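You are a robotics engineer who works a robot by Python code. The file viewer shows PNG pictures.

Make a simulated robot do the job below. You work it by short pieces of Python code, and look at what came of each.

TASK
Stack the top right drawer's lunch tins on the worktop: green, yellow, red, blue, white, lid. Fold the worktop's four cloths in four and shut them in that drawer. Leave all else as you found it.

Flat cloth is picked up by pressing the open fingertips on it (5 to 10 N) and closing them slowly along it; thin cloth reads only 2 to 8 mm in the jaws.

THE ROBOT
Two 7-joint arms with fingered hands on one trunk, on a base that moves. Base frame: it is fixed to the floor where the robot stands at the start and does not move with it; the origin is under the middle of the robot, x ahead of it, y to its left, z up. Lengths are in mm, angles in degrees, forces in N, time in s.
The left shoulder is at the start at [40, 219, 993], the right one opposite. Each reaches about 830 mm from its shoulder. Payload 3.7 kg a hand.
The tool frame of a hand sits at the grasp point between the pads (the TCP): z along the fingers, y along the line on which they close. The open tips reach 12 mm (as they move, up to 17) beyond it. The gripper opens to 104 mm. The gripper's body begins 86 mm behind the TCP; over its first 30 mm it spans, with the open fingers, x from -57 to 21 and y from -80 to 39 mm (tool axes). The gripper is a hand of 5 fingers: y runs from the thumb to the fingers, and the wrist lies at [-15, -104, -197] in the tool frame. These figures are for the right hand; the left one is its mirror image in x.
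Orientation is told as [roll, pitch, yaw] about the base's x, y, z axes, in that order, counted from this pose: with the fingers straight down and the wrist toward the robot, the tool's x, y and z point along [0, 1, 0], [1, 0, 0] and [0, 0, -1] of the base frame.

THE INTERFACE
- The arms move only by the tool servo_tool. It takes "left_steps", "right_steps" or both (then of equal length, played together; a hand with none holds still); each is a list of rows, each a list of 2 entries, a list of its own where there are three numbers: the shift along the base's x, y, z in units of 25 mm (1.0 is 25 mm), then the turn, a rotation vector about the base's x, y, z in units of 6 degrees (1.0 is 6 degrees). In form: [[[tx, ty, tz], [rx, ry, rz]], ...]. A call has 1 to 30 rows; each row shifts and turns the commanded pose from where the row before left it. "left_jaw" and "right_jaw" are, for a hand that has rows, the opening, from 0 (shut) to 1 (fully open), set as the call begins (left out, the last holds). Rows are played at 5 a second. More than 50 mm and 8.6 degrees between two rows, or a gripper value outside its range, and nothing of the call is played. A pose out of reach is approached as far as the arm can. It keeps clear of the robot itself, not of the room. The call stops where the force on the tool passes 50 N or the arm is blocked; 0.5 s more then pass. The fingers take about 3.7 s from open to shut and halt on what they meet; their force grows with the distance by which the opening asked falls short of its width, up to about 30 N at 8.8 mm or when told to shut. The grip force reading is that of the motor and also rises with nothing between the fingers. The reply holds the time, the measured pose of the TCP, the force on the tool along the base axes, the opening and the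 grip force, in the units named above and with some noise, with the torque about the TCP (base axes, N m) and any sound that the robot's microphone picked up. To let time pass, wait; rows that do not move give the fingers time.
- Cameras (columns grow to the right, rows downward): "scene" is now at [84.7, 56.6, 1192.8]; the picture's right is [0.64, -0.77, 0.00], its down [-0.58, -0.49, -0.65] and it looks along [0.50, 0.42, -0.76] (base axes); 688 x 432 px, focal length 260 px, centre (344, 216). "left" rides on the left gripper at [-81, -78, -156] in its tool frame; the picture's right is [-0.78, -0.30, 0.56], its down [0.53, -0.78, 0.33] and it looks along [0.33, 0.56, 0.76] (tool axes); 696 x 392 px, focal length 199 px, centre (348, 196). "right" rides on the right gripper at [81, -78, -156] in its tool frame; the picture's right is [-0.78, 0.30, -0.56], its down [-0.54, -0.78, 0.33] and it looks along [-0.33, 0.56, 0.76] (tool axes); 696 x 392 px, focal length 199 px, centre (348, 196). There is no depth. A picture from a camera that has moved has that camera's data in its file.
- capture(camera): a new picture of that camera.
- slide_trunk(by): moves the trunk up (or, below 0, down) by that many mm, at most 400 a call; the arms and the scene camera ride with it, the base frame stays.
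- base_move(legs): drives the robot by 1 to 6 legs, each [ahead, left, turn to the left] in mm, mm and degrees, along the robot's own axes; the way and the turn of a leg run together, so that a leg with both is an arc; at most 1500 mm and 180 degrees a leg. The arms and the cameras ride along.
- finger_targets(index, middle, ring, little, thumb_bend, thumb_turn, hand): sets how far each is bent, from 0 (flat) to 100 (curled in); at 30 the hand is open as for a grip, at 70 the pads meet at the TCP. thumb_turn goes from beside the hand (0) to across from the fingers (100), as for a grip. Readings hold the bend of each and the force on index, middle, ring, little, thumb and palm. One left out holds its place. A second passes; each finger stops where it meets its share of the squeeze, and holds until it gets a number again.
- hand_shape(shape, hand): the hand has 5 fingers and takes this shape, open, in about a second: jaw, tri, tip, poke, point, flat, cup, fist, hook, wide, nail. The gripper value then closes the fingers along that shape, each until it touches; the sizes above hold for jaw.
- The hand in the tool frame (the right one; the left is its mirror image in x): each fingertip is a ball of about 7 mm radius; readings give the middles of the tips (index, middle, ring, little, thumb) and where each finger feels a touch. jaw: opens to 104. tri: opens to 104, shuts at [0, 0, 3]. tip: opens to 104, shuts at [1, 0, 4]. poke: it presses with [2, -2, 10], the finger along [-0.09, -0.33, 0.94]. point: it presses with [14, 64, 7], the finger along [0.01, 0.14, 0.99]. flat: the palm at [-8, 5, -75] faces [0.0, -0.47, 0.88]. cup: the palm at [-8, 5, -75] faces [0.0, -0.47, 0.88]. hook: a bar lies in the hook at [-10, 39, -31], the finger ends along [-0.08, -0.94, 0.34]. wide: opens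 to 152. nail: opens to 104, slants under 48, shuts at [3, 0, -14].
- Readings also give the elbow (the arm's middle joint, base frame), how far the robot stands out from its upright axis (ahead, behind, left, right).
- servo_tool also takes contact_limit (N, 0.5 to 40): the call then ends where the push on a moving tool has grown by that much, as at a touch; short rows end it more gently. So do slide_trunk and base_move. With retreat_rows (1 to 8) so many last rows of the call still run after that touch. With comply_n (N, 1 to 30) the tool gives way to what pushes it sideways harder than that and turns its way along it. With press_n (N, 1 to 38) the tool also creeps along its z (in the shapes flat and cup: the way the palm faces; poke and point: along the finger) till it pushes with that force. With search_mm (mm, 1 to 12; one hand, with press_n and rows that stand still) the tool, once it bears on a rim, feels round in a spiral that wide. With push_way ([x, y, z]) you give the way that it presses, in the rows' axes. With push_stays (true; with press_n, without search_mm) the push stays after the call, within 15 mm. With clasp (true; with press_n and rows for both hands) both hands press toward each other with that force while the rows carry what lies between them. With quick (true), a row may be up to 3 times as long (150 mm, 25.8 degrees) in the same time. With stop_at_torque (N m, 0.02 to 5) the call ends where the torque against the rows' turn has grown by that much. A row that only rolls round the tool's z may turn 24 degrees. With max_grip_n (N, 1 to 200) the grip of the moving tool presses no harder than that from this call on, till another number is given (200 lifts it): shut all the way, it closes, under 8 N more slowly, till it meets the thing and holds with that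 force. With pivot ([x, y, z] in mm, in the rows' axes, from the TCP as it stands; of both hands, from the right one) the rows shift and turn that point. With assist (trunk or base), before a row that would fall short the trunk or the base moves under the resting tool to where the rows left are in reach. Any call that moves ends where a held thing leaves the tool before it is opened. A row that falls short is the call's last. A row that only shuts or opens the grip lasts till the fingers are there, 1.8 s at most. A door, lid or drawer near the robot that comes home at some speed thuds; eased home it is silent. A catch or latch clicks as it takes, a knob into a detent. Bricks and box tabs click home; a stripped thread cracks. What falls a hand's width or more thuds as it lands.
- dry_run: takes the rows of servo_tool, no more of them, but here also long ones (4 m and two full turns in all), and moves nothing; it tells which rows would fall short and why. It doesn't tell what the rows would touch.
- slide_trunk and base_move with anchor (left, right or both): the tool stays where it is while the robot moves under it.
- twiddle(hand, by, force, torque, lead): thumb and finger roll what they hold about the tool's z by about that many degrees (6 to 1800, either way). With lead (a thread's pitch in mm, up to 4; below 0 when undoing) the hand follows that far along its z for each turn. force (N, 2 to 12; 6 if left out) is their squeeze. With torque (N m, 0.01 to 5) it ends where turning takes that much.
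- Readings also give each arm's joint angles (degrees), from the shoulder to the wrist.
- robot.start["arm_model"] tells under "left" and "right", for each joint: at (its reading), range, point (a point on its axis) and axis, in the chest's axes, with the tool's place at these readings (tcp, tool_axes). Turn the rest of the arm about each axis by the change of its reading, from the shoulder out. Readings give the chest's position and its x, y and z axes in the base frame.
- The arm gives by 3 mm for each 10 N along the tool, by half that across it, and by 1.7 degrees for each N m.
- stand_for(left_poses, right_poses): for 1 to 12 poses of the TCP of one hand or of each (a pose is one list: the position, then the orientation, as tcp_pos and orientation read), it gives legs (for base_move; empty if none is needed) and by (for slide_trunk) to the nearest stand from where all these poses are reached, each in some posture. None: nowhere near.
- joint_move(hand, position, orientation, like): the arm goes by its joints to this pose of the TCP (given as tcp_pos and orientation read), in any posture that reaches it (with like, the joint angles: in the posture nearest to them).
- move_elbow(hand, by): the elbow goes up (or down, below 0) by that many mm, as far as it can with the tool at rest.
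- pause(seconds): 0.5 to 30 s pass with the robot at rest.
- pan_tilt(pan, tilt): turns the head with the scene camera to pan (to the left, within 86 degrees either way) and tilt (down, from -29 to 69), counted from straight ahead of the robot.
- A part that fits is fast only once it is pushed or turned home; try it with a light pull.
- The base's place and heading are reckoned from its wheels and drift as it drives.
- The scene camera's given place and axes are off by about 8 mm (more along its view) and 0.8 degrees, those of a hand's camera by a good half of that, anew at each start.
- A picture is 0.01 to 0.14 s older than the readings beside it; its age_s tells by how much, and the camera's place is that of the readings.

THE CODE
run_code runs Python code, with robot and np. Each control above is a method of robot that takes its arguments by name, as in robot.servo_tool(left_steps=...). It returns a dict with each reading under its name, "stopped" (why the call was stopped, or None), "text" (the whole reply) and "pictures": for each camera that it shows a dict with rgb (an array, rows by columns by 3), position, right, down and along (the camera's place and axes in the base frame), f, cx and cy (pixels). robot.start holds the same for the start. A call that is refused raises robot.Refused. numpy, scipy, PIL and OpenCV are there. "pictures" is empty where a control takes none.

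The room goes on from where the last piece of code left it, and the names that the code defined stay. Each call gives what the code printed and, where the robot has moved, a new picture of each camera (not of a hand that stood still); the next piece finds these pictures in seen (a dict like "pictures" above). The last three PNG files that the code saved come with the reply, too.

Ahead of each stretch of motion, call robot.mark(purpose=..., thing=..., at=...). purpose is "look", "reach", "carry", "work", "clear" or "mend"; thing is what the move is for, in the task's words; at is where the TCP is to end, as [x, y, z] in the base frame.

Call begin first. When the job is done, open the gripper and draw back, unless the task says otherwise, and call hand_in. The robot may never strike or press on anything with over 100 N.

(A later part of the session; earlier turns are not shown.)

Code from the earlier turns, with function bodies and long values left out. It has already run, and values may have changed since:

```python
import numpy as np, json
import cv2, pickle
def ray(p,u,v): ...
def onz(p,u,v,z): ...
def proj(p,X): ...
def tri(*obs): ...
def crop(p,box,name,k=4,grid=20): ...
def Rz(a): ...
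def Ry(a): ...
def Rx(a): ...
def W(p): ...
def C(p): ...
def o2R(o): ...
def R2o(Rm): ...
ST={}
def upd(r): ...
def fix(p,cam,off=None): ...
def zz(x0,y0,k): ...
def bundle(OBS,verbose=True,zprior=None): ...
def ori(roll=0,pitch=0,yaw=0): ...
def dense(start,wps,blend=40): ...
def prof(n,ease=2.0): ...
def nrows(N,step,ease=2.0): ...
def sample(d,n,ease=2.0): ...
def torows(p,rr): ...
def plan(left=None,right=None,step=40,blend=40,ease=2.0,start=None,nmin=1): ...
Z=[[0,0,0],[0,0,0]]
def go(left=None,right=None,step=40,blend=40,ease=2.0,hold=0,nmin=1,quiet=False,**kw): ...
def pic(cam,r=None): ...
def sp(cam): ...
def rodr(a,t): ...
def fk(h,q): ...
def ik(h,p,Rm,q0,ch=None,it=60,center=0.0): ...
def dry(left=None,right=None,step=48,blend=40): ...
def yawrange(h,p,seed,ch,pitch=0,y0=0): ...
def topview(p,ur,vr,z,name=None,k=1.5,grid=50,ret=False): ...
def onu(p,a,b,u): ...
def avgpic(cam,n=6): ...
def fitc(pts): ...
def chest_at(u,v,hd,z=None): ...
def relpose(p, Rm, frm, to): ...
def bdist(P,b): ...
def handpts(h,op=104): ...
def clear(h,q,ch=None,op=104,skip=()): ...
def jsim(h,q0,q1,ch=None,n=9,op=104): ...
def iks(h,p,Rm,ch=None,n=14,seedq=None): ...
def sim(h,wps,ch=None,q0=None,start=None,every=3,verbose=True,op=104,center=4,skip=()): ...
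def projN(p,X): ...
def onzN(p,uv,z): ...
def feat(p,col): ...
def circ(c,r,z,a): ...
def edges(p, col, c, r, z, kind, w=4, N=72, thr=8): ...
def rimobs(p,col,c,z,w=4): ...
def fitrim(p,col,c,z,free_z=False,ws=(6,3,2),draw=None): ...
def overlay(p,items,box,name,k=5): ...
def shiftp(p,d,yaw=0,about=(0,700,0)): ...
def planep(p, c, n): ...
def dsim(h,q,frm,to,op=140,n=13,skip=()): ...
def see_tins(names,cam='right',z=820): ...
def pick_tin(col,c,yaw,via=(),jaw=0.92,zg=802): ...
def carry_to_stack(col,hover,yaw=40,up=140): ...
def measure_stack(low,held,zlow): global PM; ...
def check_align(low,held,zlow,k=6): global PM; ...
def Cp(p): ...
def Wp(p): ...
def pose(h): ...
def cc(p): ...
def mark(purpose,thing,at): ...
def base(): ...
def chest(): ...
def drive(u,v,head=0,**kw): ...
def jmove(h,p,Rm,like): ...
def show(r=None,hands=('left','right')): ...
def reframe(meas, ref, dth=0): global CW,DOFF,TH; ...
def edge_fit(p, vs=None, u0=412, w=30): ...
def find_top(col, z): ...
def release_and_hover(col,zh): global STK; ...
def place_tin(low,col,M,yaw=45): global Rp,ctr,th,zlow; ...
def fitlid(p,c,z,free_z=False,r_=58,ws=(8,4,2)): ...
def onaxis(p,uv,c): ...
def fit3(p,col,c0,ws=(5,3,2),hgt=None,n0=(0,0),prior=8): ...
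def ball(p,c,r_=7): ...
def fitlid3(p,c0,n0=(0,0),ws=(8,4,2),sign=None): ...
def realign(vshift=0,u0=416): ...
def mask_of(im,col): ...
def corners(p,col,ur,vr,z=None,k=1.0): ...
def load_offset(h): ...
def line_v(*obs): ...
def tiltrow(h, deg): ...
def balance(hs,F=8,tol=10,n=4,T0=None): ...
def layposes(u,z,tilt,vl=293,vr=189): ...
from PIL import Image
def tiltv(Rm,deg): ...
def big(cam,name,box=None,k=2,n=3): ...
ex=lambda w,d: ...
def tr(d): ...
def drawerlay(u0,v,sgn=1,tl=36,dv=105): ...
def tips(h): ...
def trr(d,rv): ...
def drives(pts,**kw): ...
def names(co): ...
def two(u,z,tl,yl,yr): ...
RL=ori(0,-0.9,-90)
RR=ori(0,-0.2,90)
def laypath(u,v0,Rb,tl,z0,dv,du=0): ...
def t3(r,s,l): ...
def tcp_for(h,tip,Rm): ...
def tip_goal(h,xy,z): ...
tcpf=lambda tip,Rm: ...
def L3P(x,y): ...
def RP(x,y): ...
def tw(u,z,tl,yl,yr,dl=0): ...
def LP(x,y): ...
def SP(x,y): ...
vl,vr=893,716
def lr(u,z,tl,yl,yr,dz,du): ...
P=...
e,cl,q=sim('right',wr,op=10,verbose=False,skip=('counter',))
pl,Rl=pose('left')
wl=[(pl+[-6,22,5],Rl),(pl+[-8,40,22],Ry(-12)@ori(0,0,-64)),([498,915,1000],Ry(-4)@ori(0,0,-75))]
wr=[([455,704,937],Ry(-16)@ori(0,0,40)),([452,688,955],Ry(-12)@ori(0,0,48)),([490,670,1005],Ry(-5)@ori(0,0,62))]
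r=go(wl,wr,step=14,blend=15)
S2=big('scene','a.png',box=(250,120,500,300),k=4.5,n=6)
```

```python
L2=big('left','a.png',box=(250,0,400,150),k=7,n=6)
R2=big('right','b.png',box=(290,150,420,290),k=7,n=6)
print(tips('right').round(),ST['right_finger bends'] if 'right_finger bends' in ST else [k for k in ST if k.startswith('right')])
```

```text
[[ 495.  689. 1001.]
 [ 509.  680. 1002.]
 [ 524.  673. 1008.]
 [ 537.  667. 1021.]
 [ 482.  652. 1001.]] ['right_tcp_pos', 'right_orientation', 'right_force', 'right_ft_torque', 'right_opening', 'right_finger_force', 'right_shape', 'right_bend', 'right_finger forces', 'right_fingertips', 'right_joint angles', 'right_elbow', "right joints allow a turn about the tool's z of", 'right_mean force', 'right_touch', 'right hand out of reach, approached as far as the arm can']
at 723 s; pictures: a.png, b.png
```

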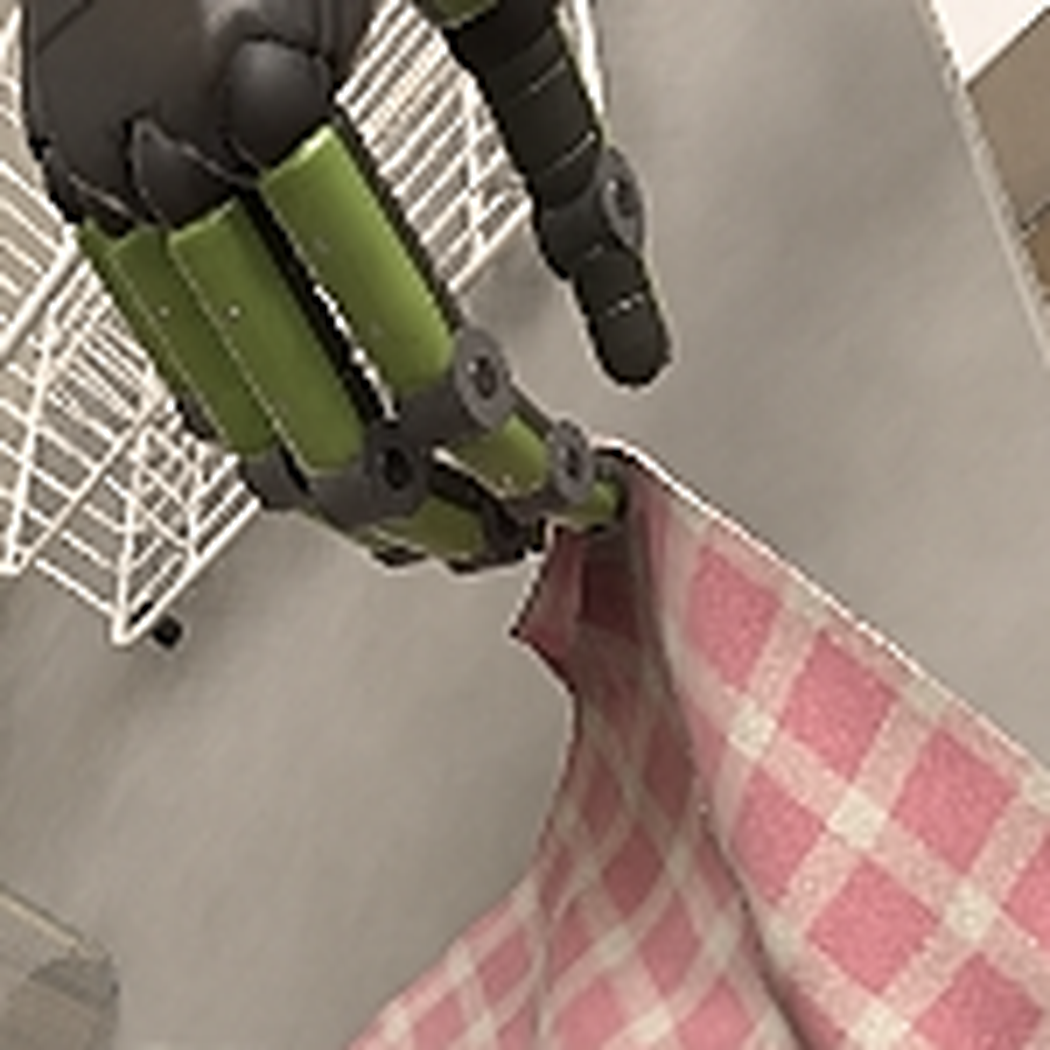

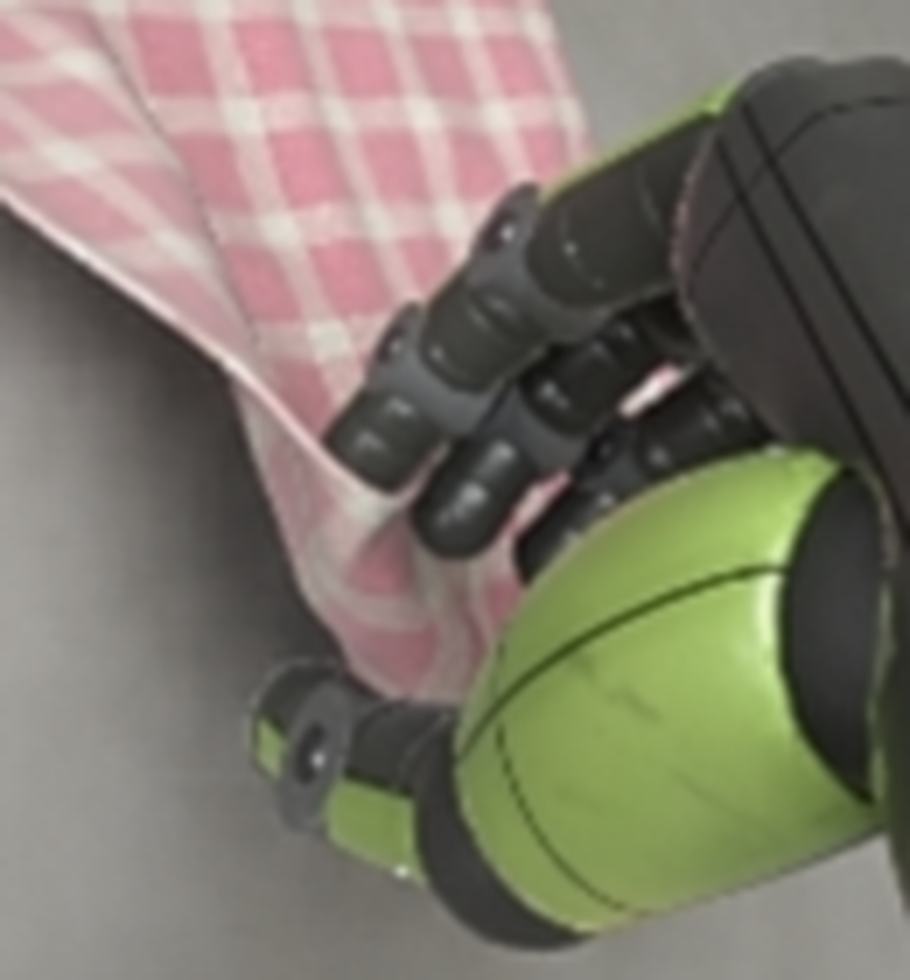

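```python
print(ST['right_bend'])
wr=[([462,648,972],ori(0,-2,52)),([444,634,942],ori(0,-2,42))]
print(sim('right',wr,op=25,verbose=False,skip=('counter',)))
mark('mend','pink cloth',wr[-1][0])
r=go(right=wr,step=18)
r=robot.finger_targets(hand='right',index=32);upd(r);print(ST['right_bend'])
R2=big('right','b.png',box=(200,80,450,300),k=4,n=2)
L2=big('left','a.png',box=(280,0,480,200),k=5,n=2)
```

```text
[61.0, 62.0, 61.0, 61.0, 61.0, 100.0]
(0, (92, 'hnd', 'tip', 4), array([ 67.5,  86.1, -88.3, 131.9,  68.5, -37. ,   9.1]))
right p [443.5 634.4 941.5] o [ 0.3 -1.7 42.1] F [ 0.1  0.4 -0.2] open 23.1 gf 0.1 ff [0.1, 0.1, 0.1, 0.1, 0.0, 0.1] q [ 69.  86. -90. 132.  70. -37.   8.] elb [ 165.  355. 1215.]
base [ 87.2 890.3  -0.1] chest z 1229.2 t 725.1
[36.0, 62.0, 61.0, 61.0, 60.0, 100.0]
at 726 s; pictures: scene, right, b.png, a.png
```

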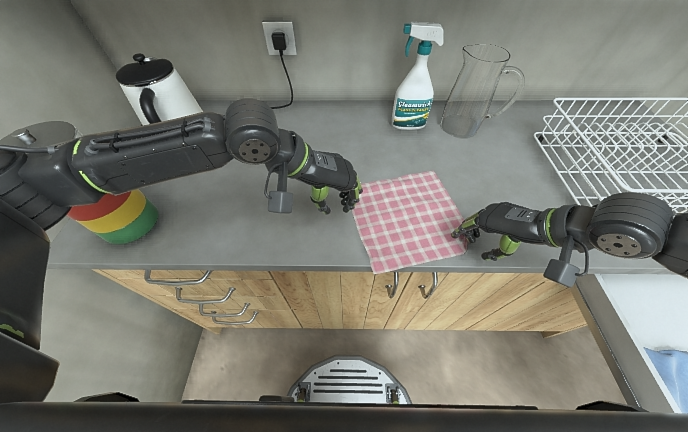

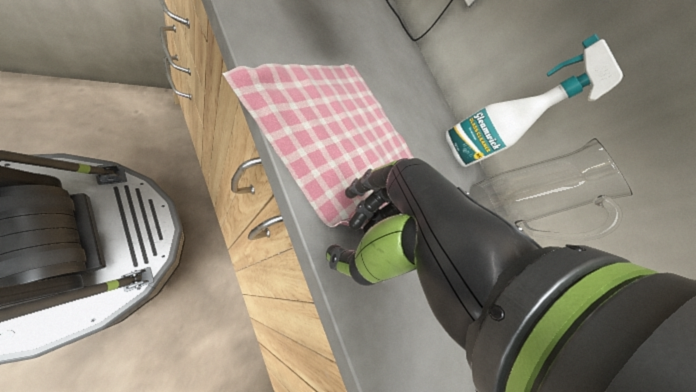

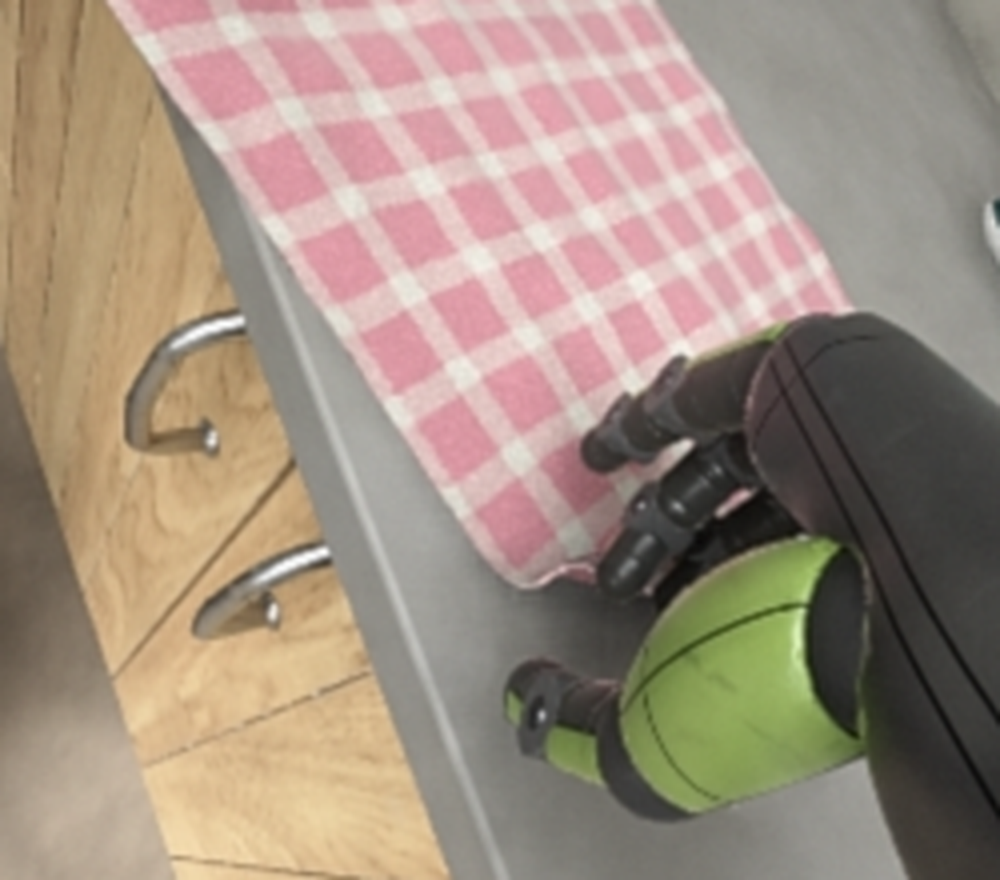

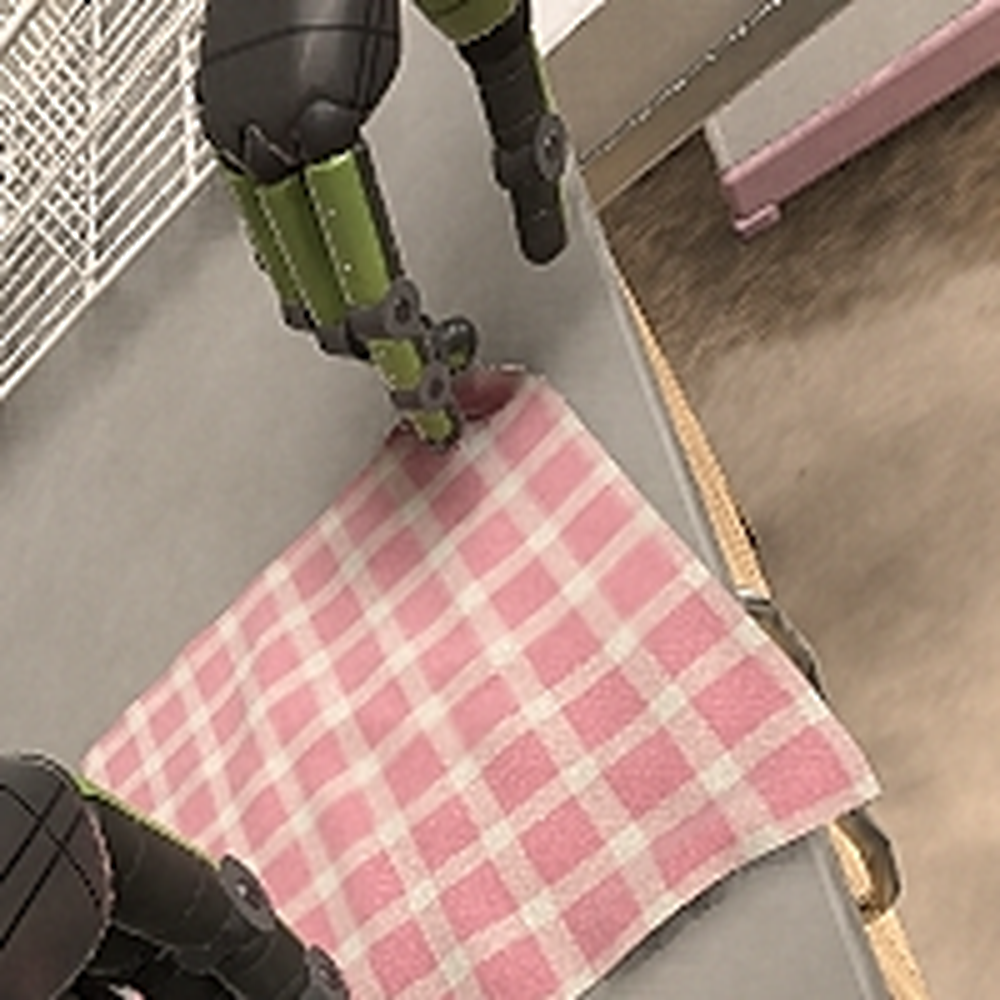

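```python
pr,Rq=pose('right');print(tips('right').round())
wr=[(pr+[-2,-6,-9],Rq),(pr+[-20,-60,-11],Rq),(pr+[-12,-72,20],ori(0,-2,48)),([490,600,1000],ori(0,-1,62))]
print(sim('right',wr,op=25,verbose=False,skip=('counter',)))
mark('mend','pink cloth',wr[-1][0])
r=go(right=wr,step=14,blend=10)
S2=big('scene','a.png',box=(280,130,530,310),k=4.5,n=6)
R2=big('right','b.png',k=2,n=4)
topview(S2,(380,740),(570,930),916,'c.png',k=2.8,grid=50);
```

```text
[[477. 671. 938.]
 [464. 638. 938.]
 [476. 626. 942.]
 [487. 616. 953.]
 [429. 621. 938.]]
(0, (93, 'hnd', 'tip', 2), array([ 72.8,  80.9, -77.3, 113.7, 107.3, -54.9, -36.8]))
right p [ 490.8  599.4 1000.3] o [-0.2 -1.3 61.9] F [-0.2  0.5 -0.4] open 61.2 gf 0.0 ff [0.1, 0.1, 0.1, 0.1, 0.0, 0.0] q [ 77.  81. -83. 114. 108. -53. -38.] elb [ 192.  360. 1220.]
base [ 87.2 890.3  -0.1] chest z 1232.0 t 729.8
at 730 s; pictures: scene, right, a.png, b.png, c.png
```

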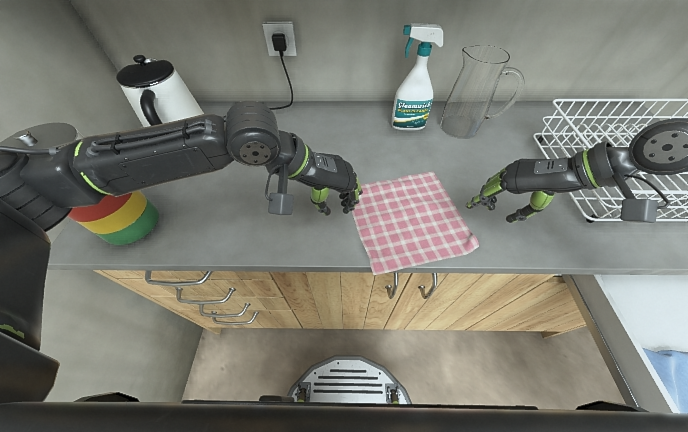

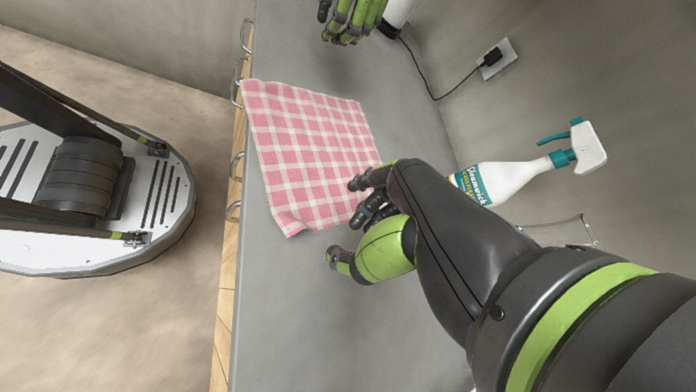

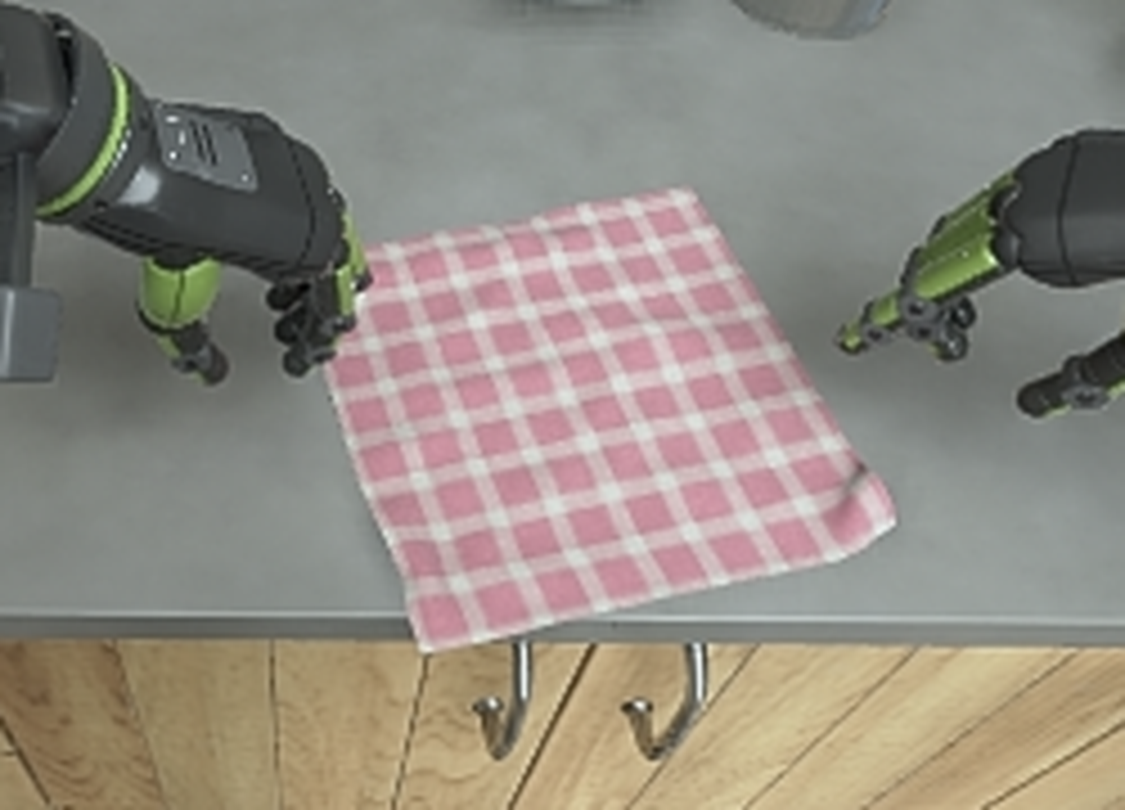

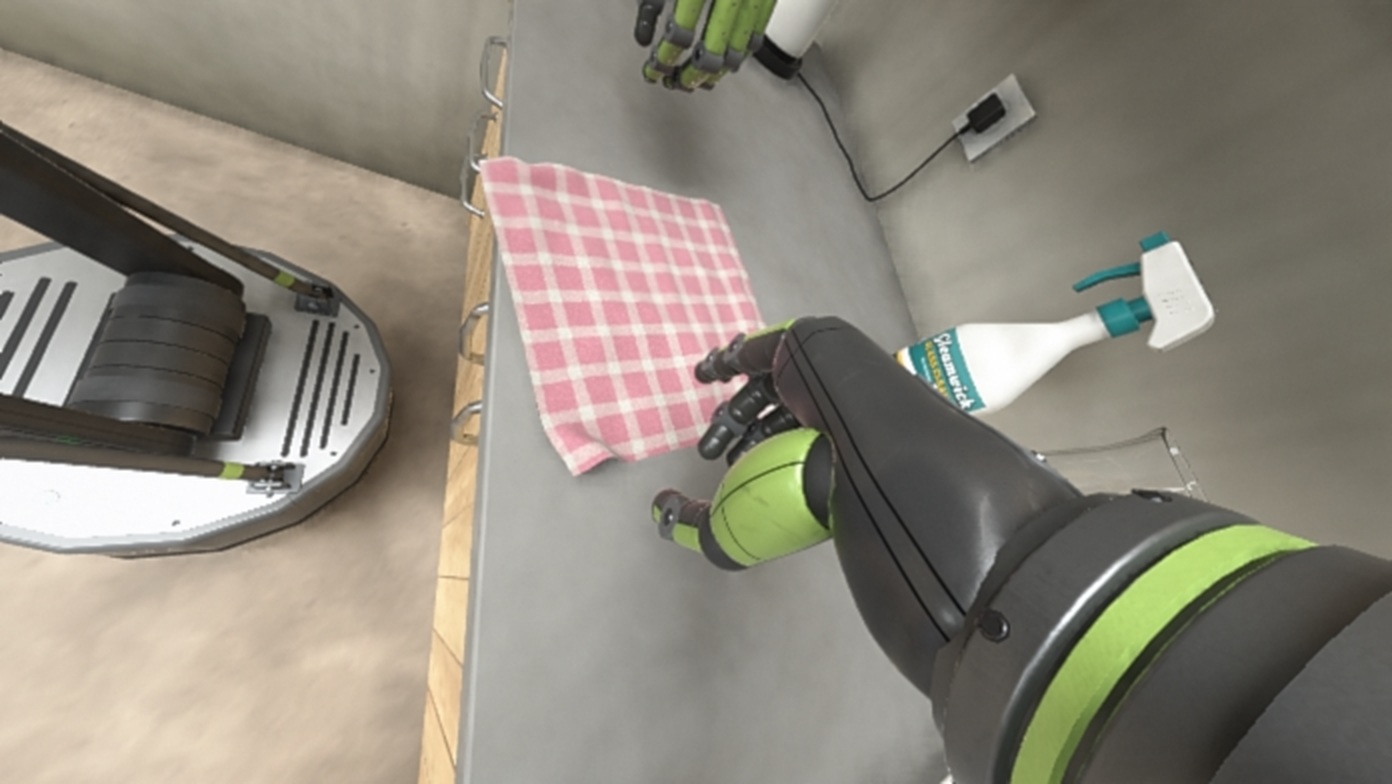

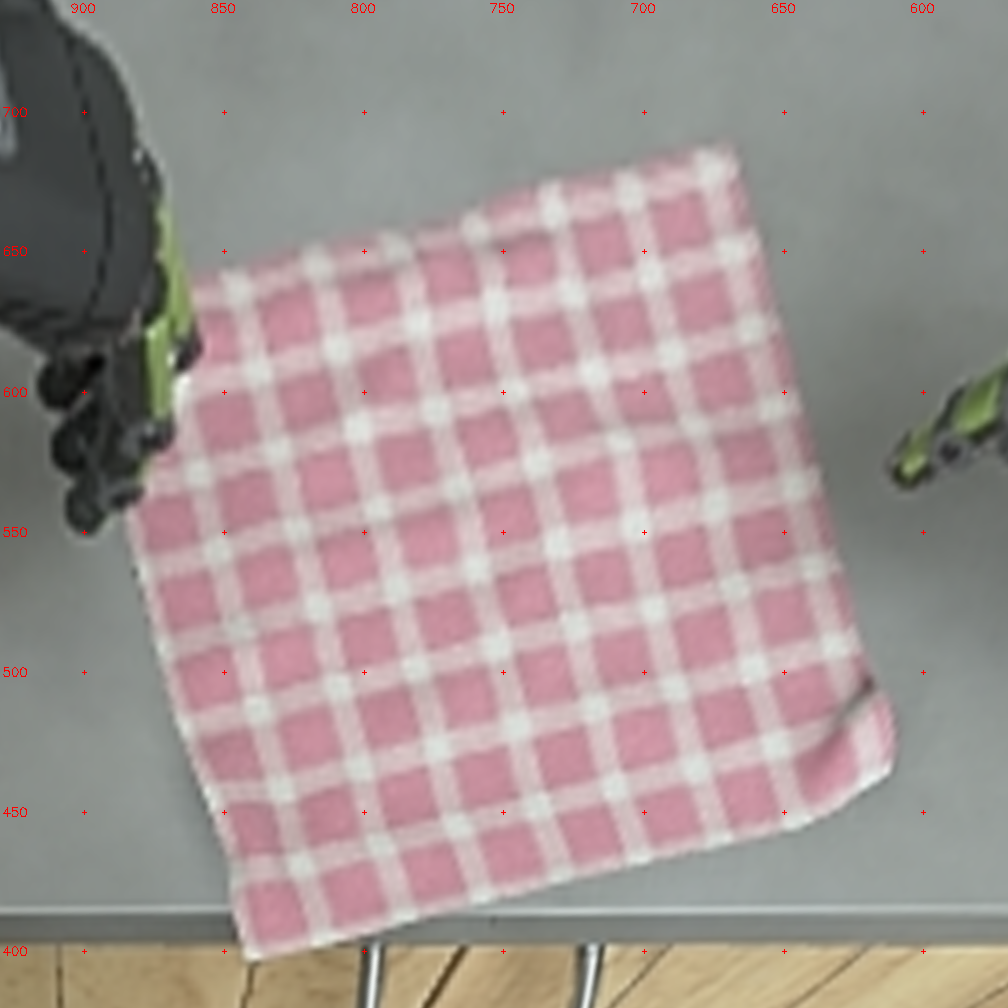

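```python
M0=np.array([424,725.5]);M1=np.array([660.5,786]);e=(M1-M0)/np.linalg.norm(M1-M0);nn=np.array([-e[1],e[0]]);ang=np.degrees(np.arctan2(e[1],e[0]));print(ang)
PL=M0+e*31-nn*4;PR=M1-e*33-nn*1
RLp=Rz(ang)@RL;RRp=Rz(ang)@RR
wl=[([470,810,995],ori(0,-1,-76)),([*PL,965],RLp)]
wr=[([575,690,1005],ori(0,-1,85)),([*PR,965],RRp)]
print(PL,PR)
print(sim('left',wl+[([*PL,925],RLp)],op=50,verbose=False,skip=('counter',)),sim('right',wr+[([*PR,925],RRp)],op=50,verbose=False,skip=('counter',)))
dry(wl+[([*PL,925],RLp)],wr+[([*PR,925],RRp)]);
```

```text
14.349332042947134
[455.  729.3] [628.8 776.9]
(0, (41, 'stack', 'upper', 2), array([ 69. ,   8.1, -88.4,  98.8,  58.3, -55.1,  17.9])) (0, (111, 'jug', 'fore', 10), array([ 72.4,  26.1, -76.7,  58.6, 110.1, -77. , -78.8]))
6 rows: every row is in reach
at 730 s; pictures: scene
```

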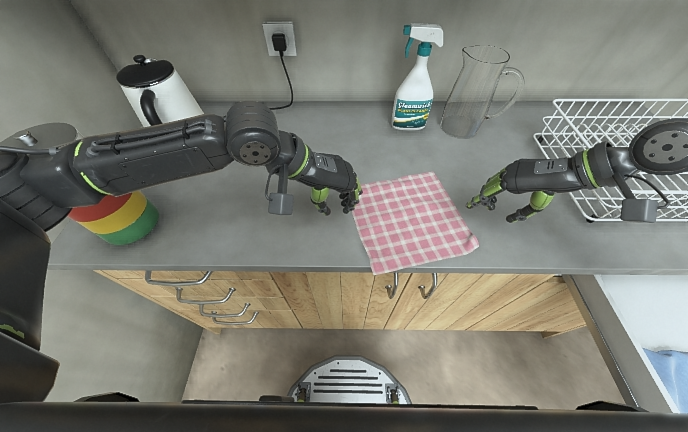

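```python
mark('reach','pink cloth',[*PR,925])
r=go(wl,wr,step=35,left_jaw=0.46,right_jaw=0.46)
print(tips('left').round(),tips('right').round())
L2=big('left','x.png',n=4);R2=big('right','x.png',n=4)
def tv2(p,name,pts,ur=(380,720),vr=(590,930),z=915.5,k=3):
    im=topview(p,ur,vr,z,None,k=k,grid=50)
    for q in pts: cv2.circle(im,(int((vr[1]-q[1])*k),int((ur[1]-q[0])*k)),5,(0,0,255),2)
    Image.fromarray(im).save(name)
pts=[*tips('left')[[0,1,4]],*tips('right')[[0,1,4]],pose('left')[0],pose('right')[0]]
tv2(L2,'a.png',pts);tv2(R2,'b.png',pts)
```

```text
left p [455.3 729.4 965. ] o [  0.1  -1.  -75.8] F [0.2 0.1 0.5] open 45.6 gf 0.1 ff [0.0, 0.0, 0.0, 0.0, 0.0, 0.0] q [ 75.   8. -87. 101.  63. -57.  20.] elb [ 433. 1131. 1149.]
right p [628.2 776.7 964.8] o [  0.   -0.3 104.3] F [-0.1  0.2 -0.1] open 47.0 gf 0.0 ff [0.0, 0.0, 0.0, 0.0, 0.0, 0.0] q [ 80.  29. -83.  62. 117. -76. -76.] elb [ 410.  536. 1180.]
base [ 87.2 890.3  -0.1] chest z 1229.0 t 732.1
[[457. 698. 962.]
 [474. 702. 962.]
 [489. 706. 964.]
 [504. 707. 978.]
 [448. 760. 962.]] [[615. 805. 961.]
 [631. 810. 961.]
 [648. 813. 964.]
 [662. 819. 977.]
 [635. 747. 962.]]
at 732 s; pictures: scene, right, left, x.png, a.png, b.png
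```

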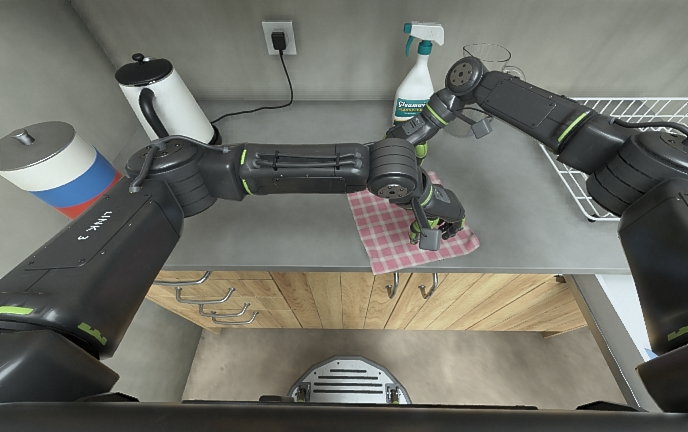

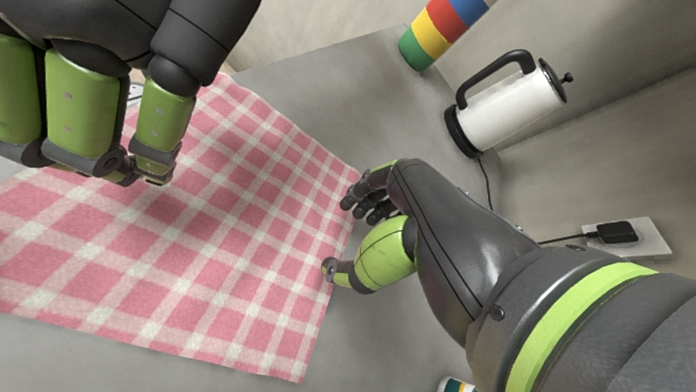

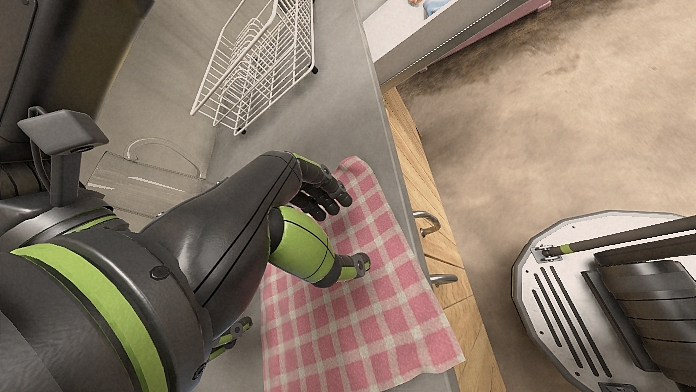

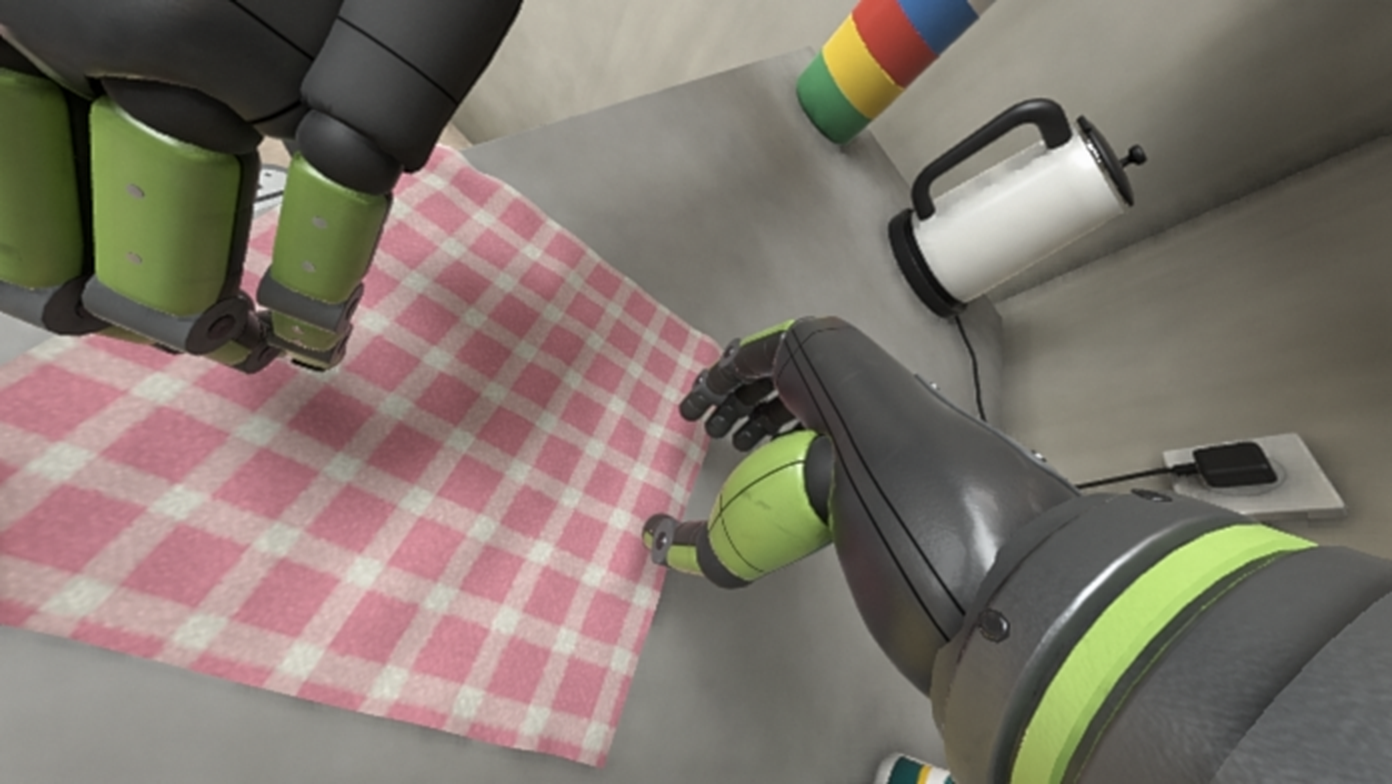

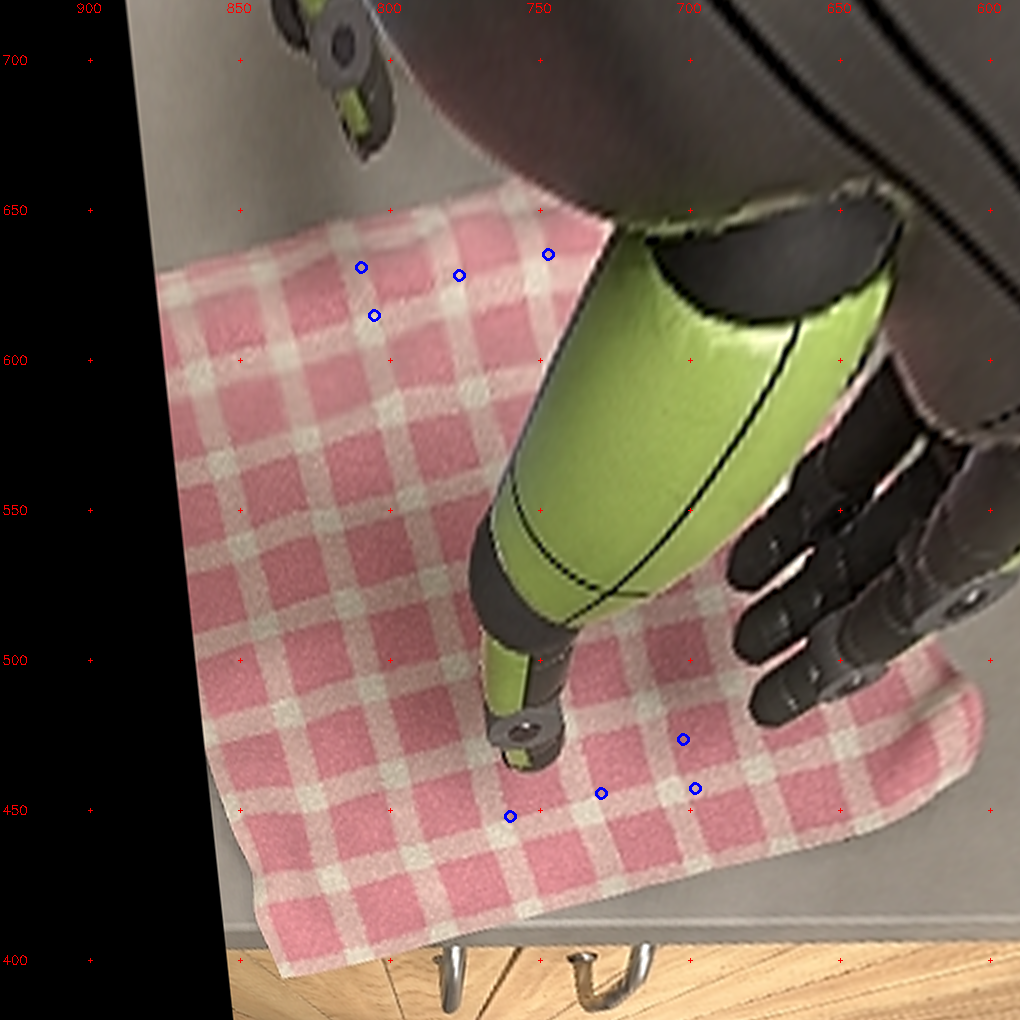

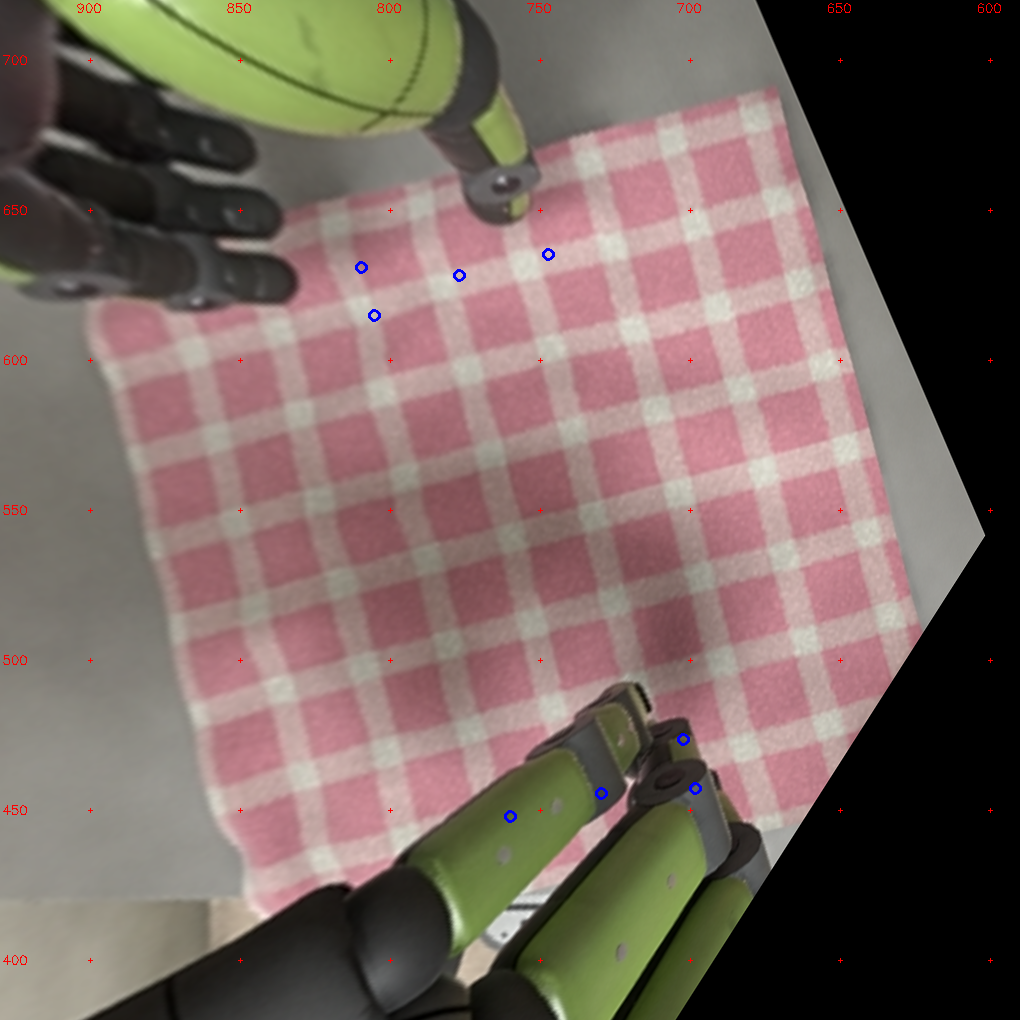

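```python
PL=PL-nn*1.5
r=go([([*PL,930],Rz(ang)@ori(0,-0.7,-90))],[([*PR,930],RRp)],step=20,quiet=True)
mark('work','pink cloth',[*PR,924])
r=robot.servo_tool(left_steps=[Z]*6,right_steps=[Z]*6,press_n=7);show(r)
ok=balance(['left','right'],F=7,tol=15,n=3);print(ok,load_offset('left'),load_offset('right'))
if max(abs(load_offset(h)[0]) for h in('left','right'))<=19:
    r=robot.servo_tool(left_steps=[Z]*11,right_steps=[Z]*11,press_n=7,left_jaw=0,right_jaw=0);show(r)
L2=big('left','a.png',box=(230,100,480,392),k=3.5,n=1)
R2=big('right','b.png',box=(150,100,480,392),k=3.5,n=1)
```

```text
left p [455.6 727.4 923.2] o [  0.2  -1.  -75.7] F [0.3 0.8 6.6] open 47.9 gf 0.0 ff [0.0, 0.0, 0.0, 0.1, 0.0, 0.0] q [ 71.   7. -90.  98.  59. -54.  19.] elb [ 426. 1129. 1125.]
right p [629.1 777.8 921.8] o [  0.    0.  104.1] F [-1.   0.   7.1] open 47.9 gf 0.1 ff [0.1, 0.0, 0.0, 0.0, 0.0, 0.0] q [ 76.  27. -85.  58. 116. -74. -80.] elb [ 410.  545. 1161.]
base [ 87.2 890.3  -0.1] chest z 1229.6 t 734.6
load {'left': np.float64(22.8), 'right': np.float64(1.5)} [np.float64(-1.0), np.float64(0.0)]
load {'left': np.float64(-22.0), 'right': np.float64(25.6)} [np.float64(-1.2), np.float64(-0.4)]
load {'left': np.float64(6.2), 'right': np.float64(-18.2)} [np.float64(-0.9), np.float64(-0.4)]
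False (np.float64(18.2), np.float64(-6.6)) (np.float64(-19.5), np.float64(5.4))
at 738 s; pictures: scene, right, left, a.png, b.png
```

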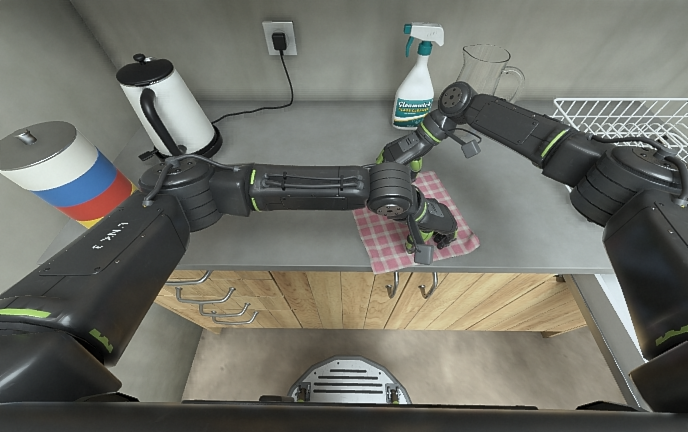

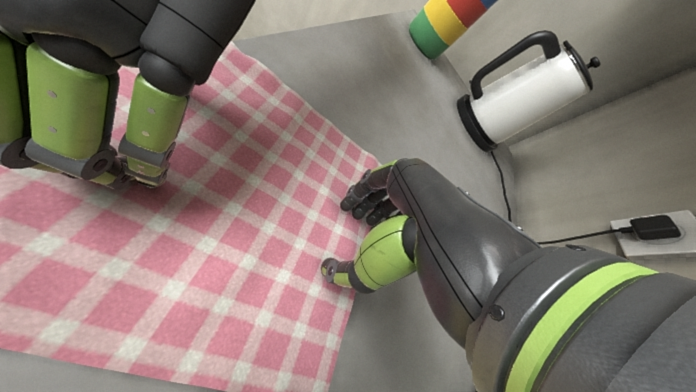

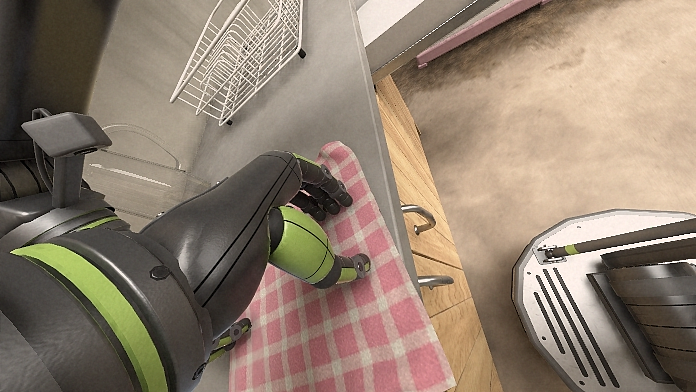

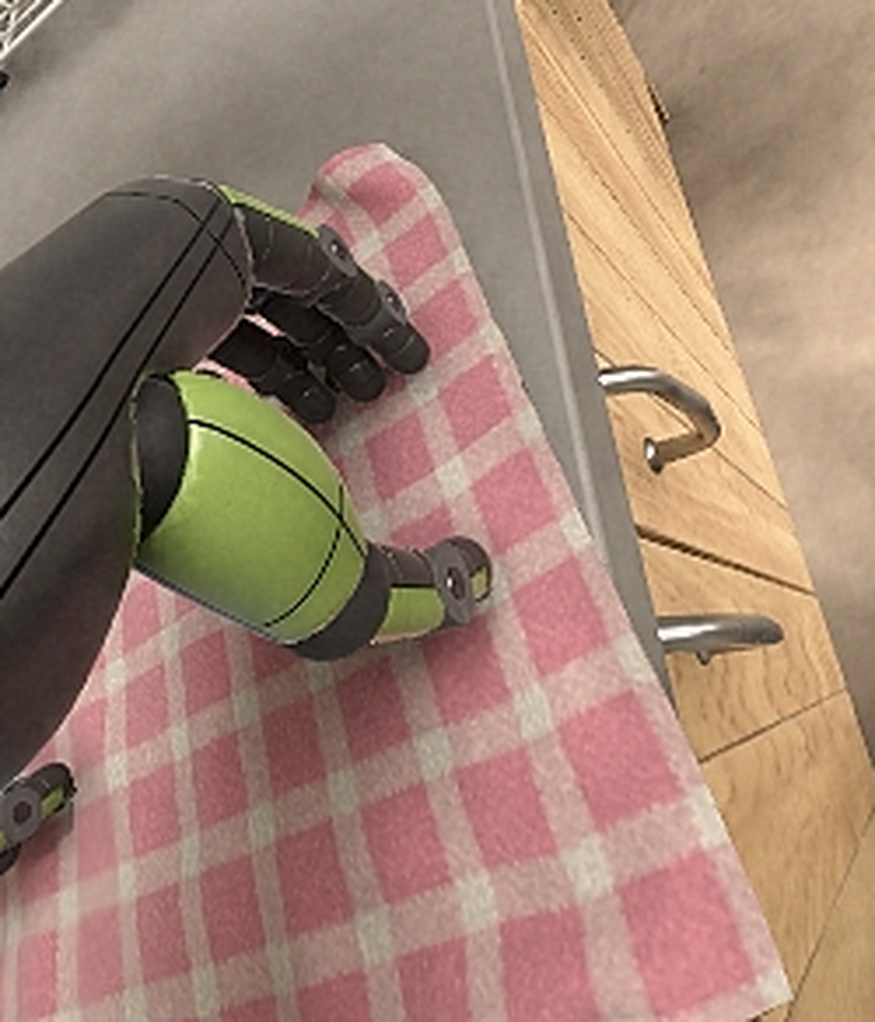

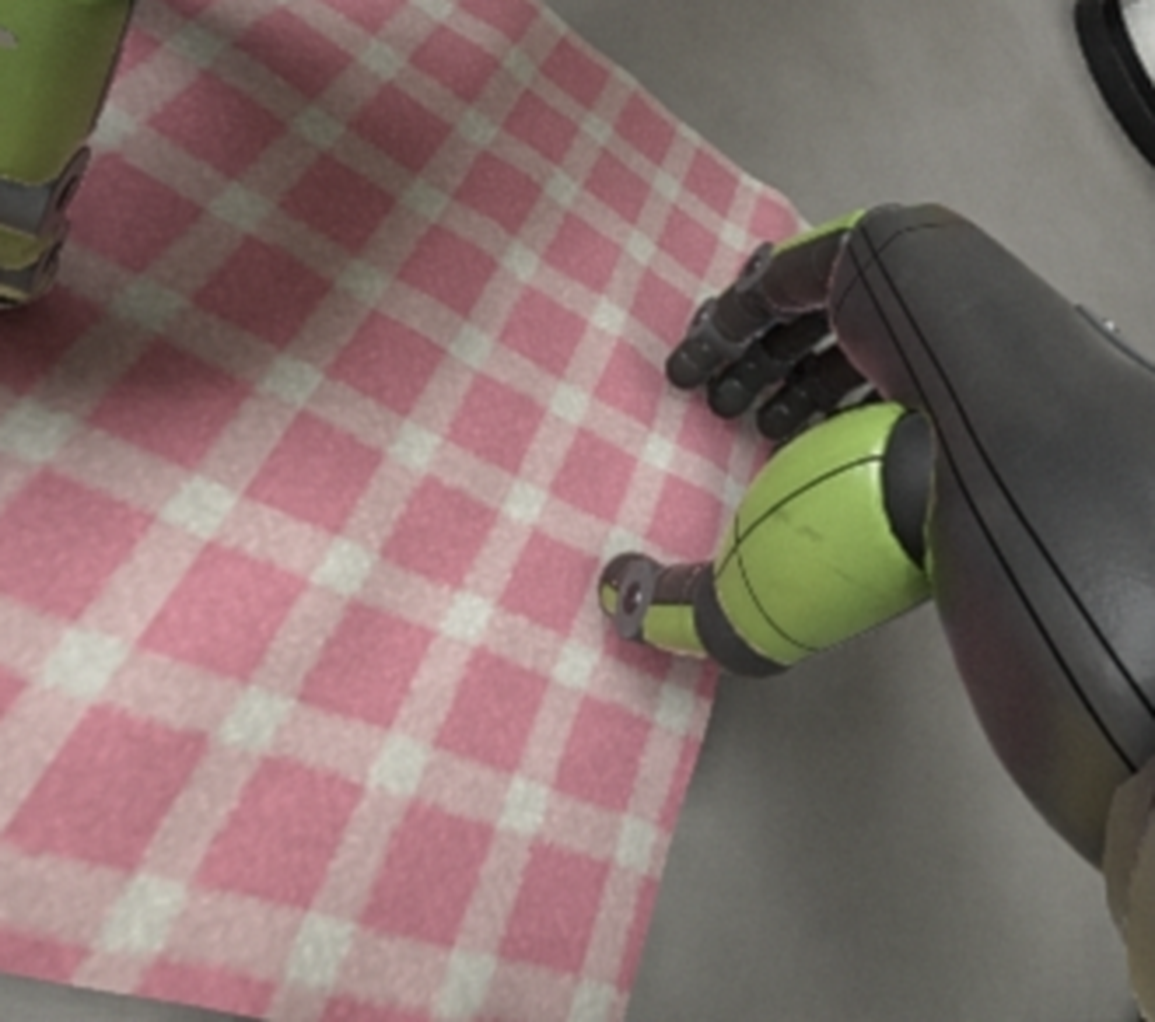

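```python
r=robot.servo_tool(left_steps=[tiltrow('left',-0.25)]+[Z]*10,right_steps=[tiltrow('right',0.25)]+[Z]*10,press_n=9,left_jaw=0,right_jaw=0);show(r)
L2=big('left','a.png',box=(230,100,480,392),k=3.5,n=1)
R2=big('right','b.png',box=(100,60,430,392),k=3,n=1)
```

```text
left p [455.5 728.2 924.5] o [ -0.1  -1.1 -75.3] F [-0.2  1.2  9.9] open 0.0 gf 29.6 ff [0.0, 0.1, 0.1, 0.1, 5.4, 0.0] q [ 71.   8. -90.  98.  59. -54.  19.] elb [ 426. 1130. 1125.]
right p [629.2 777.6 921.7] o [  0.1   0.  104. ] F [-0.6 -0.4  7.3] open 0.0 gf 30.0 ff [0.1, 0.0, 0.0, 0.0, 0.1, 0.0] q [ 76.  27. -84.  58. 116. -74. -80.] elb [ 410.  545. 1161.]
base [ 87.2 890.3  -0.1] chest z 1229.6 t 740.3
at 742 s; pictures: scene, right, left, a.png, b.png
```

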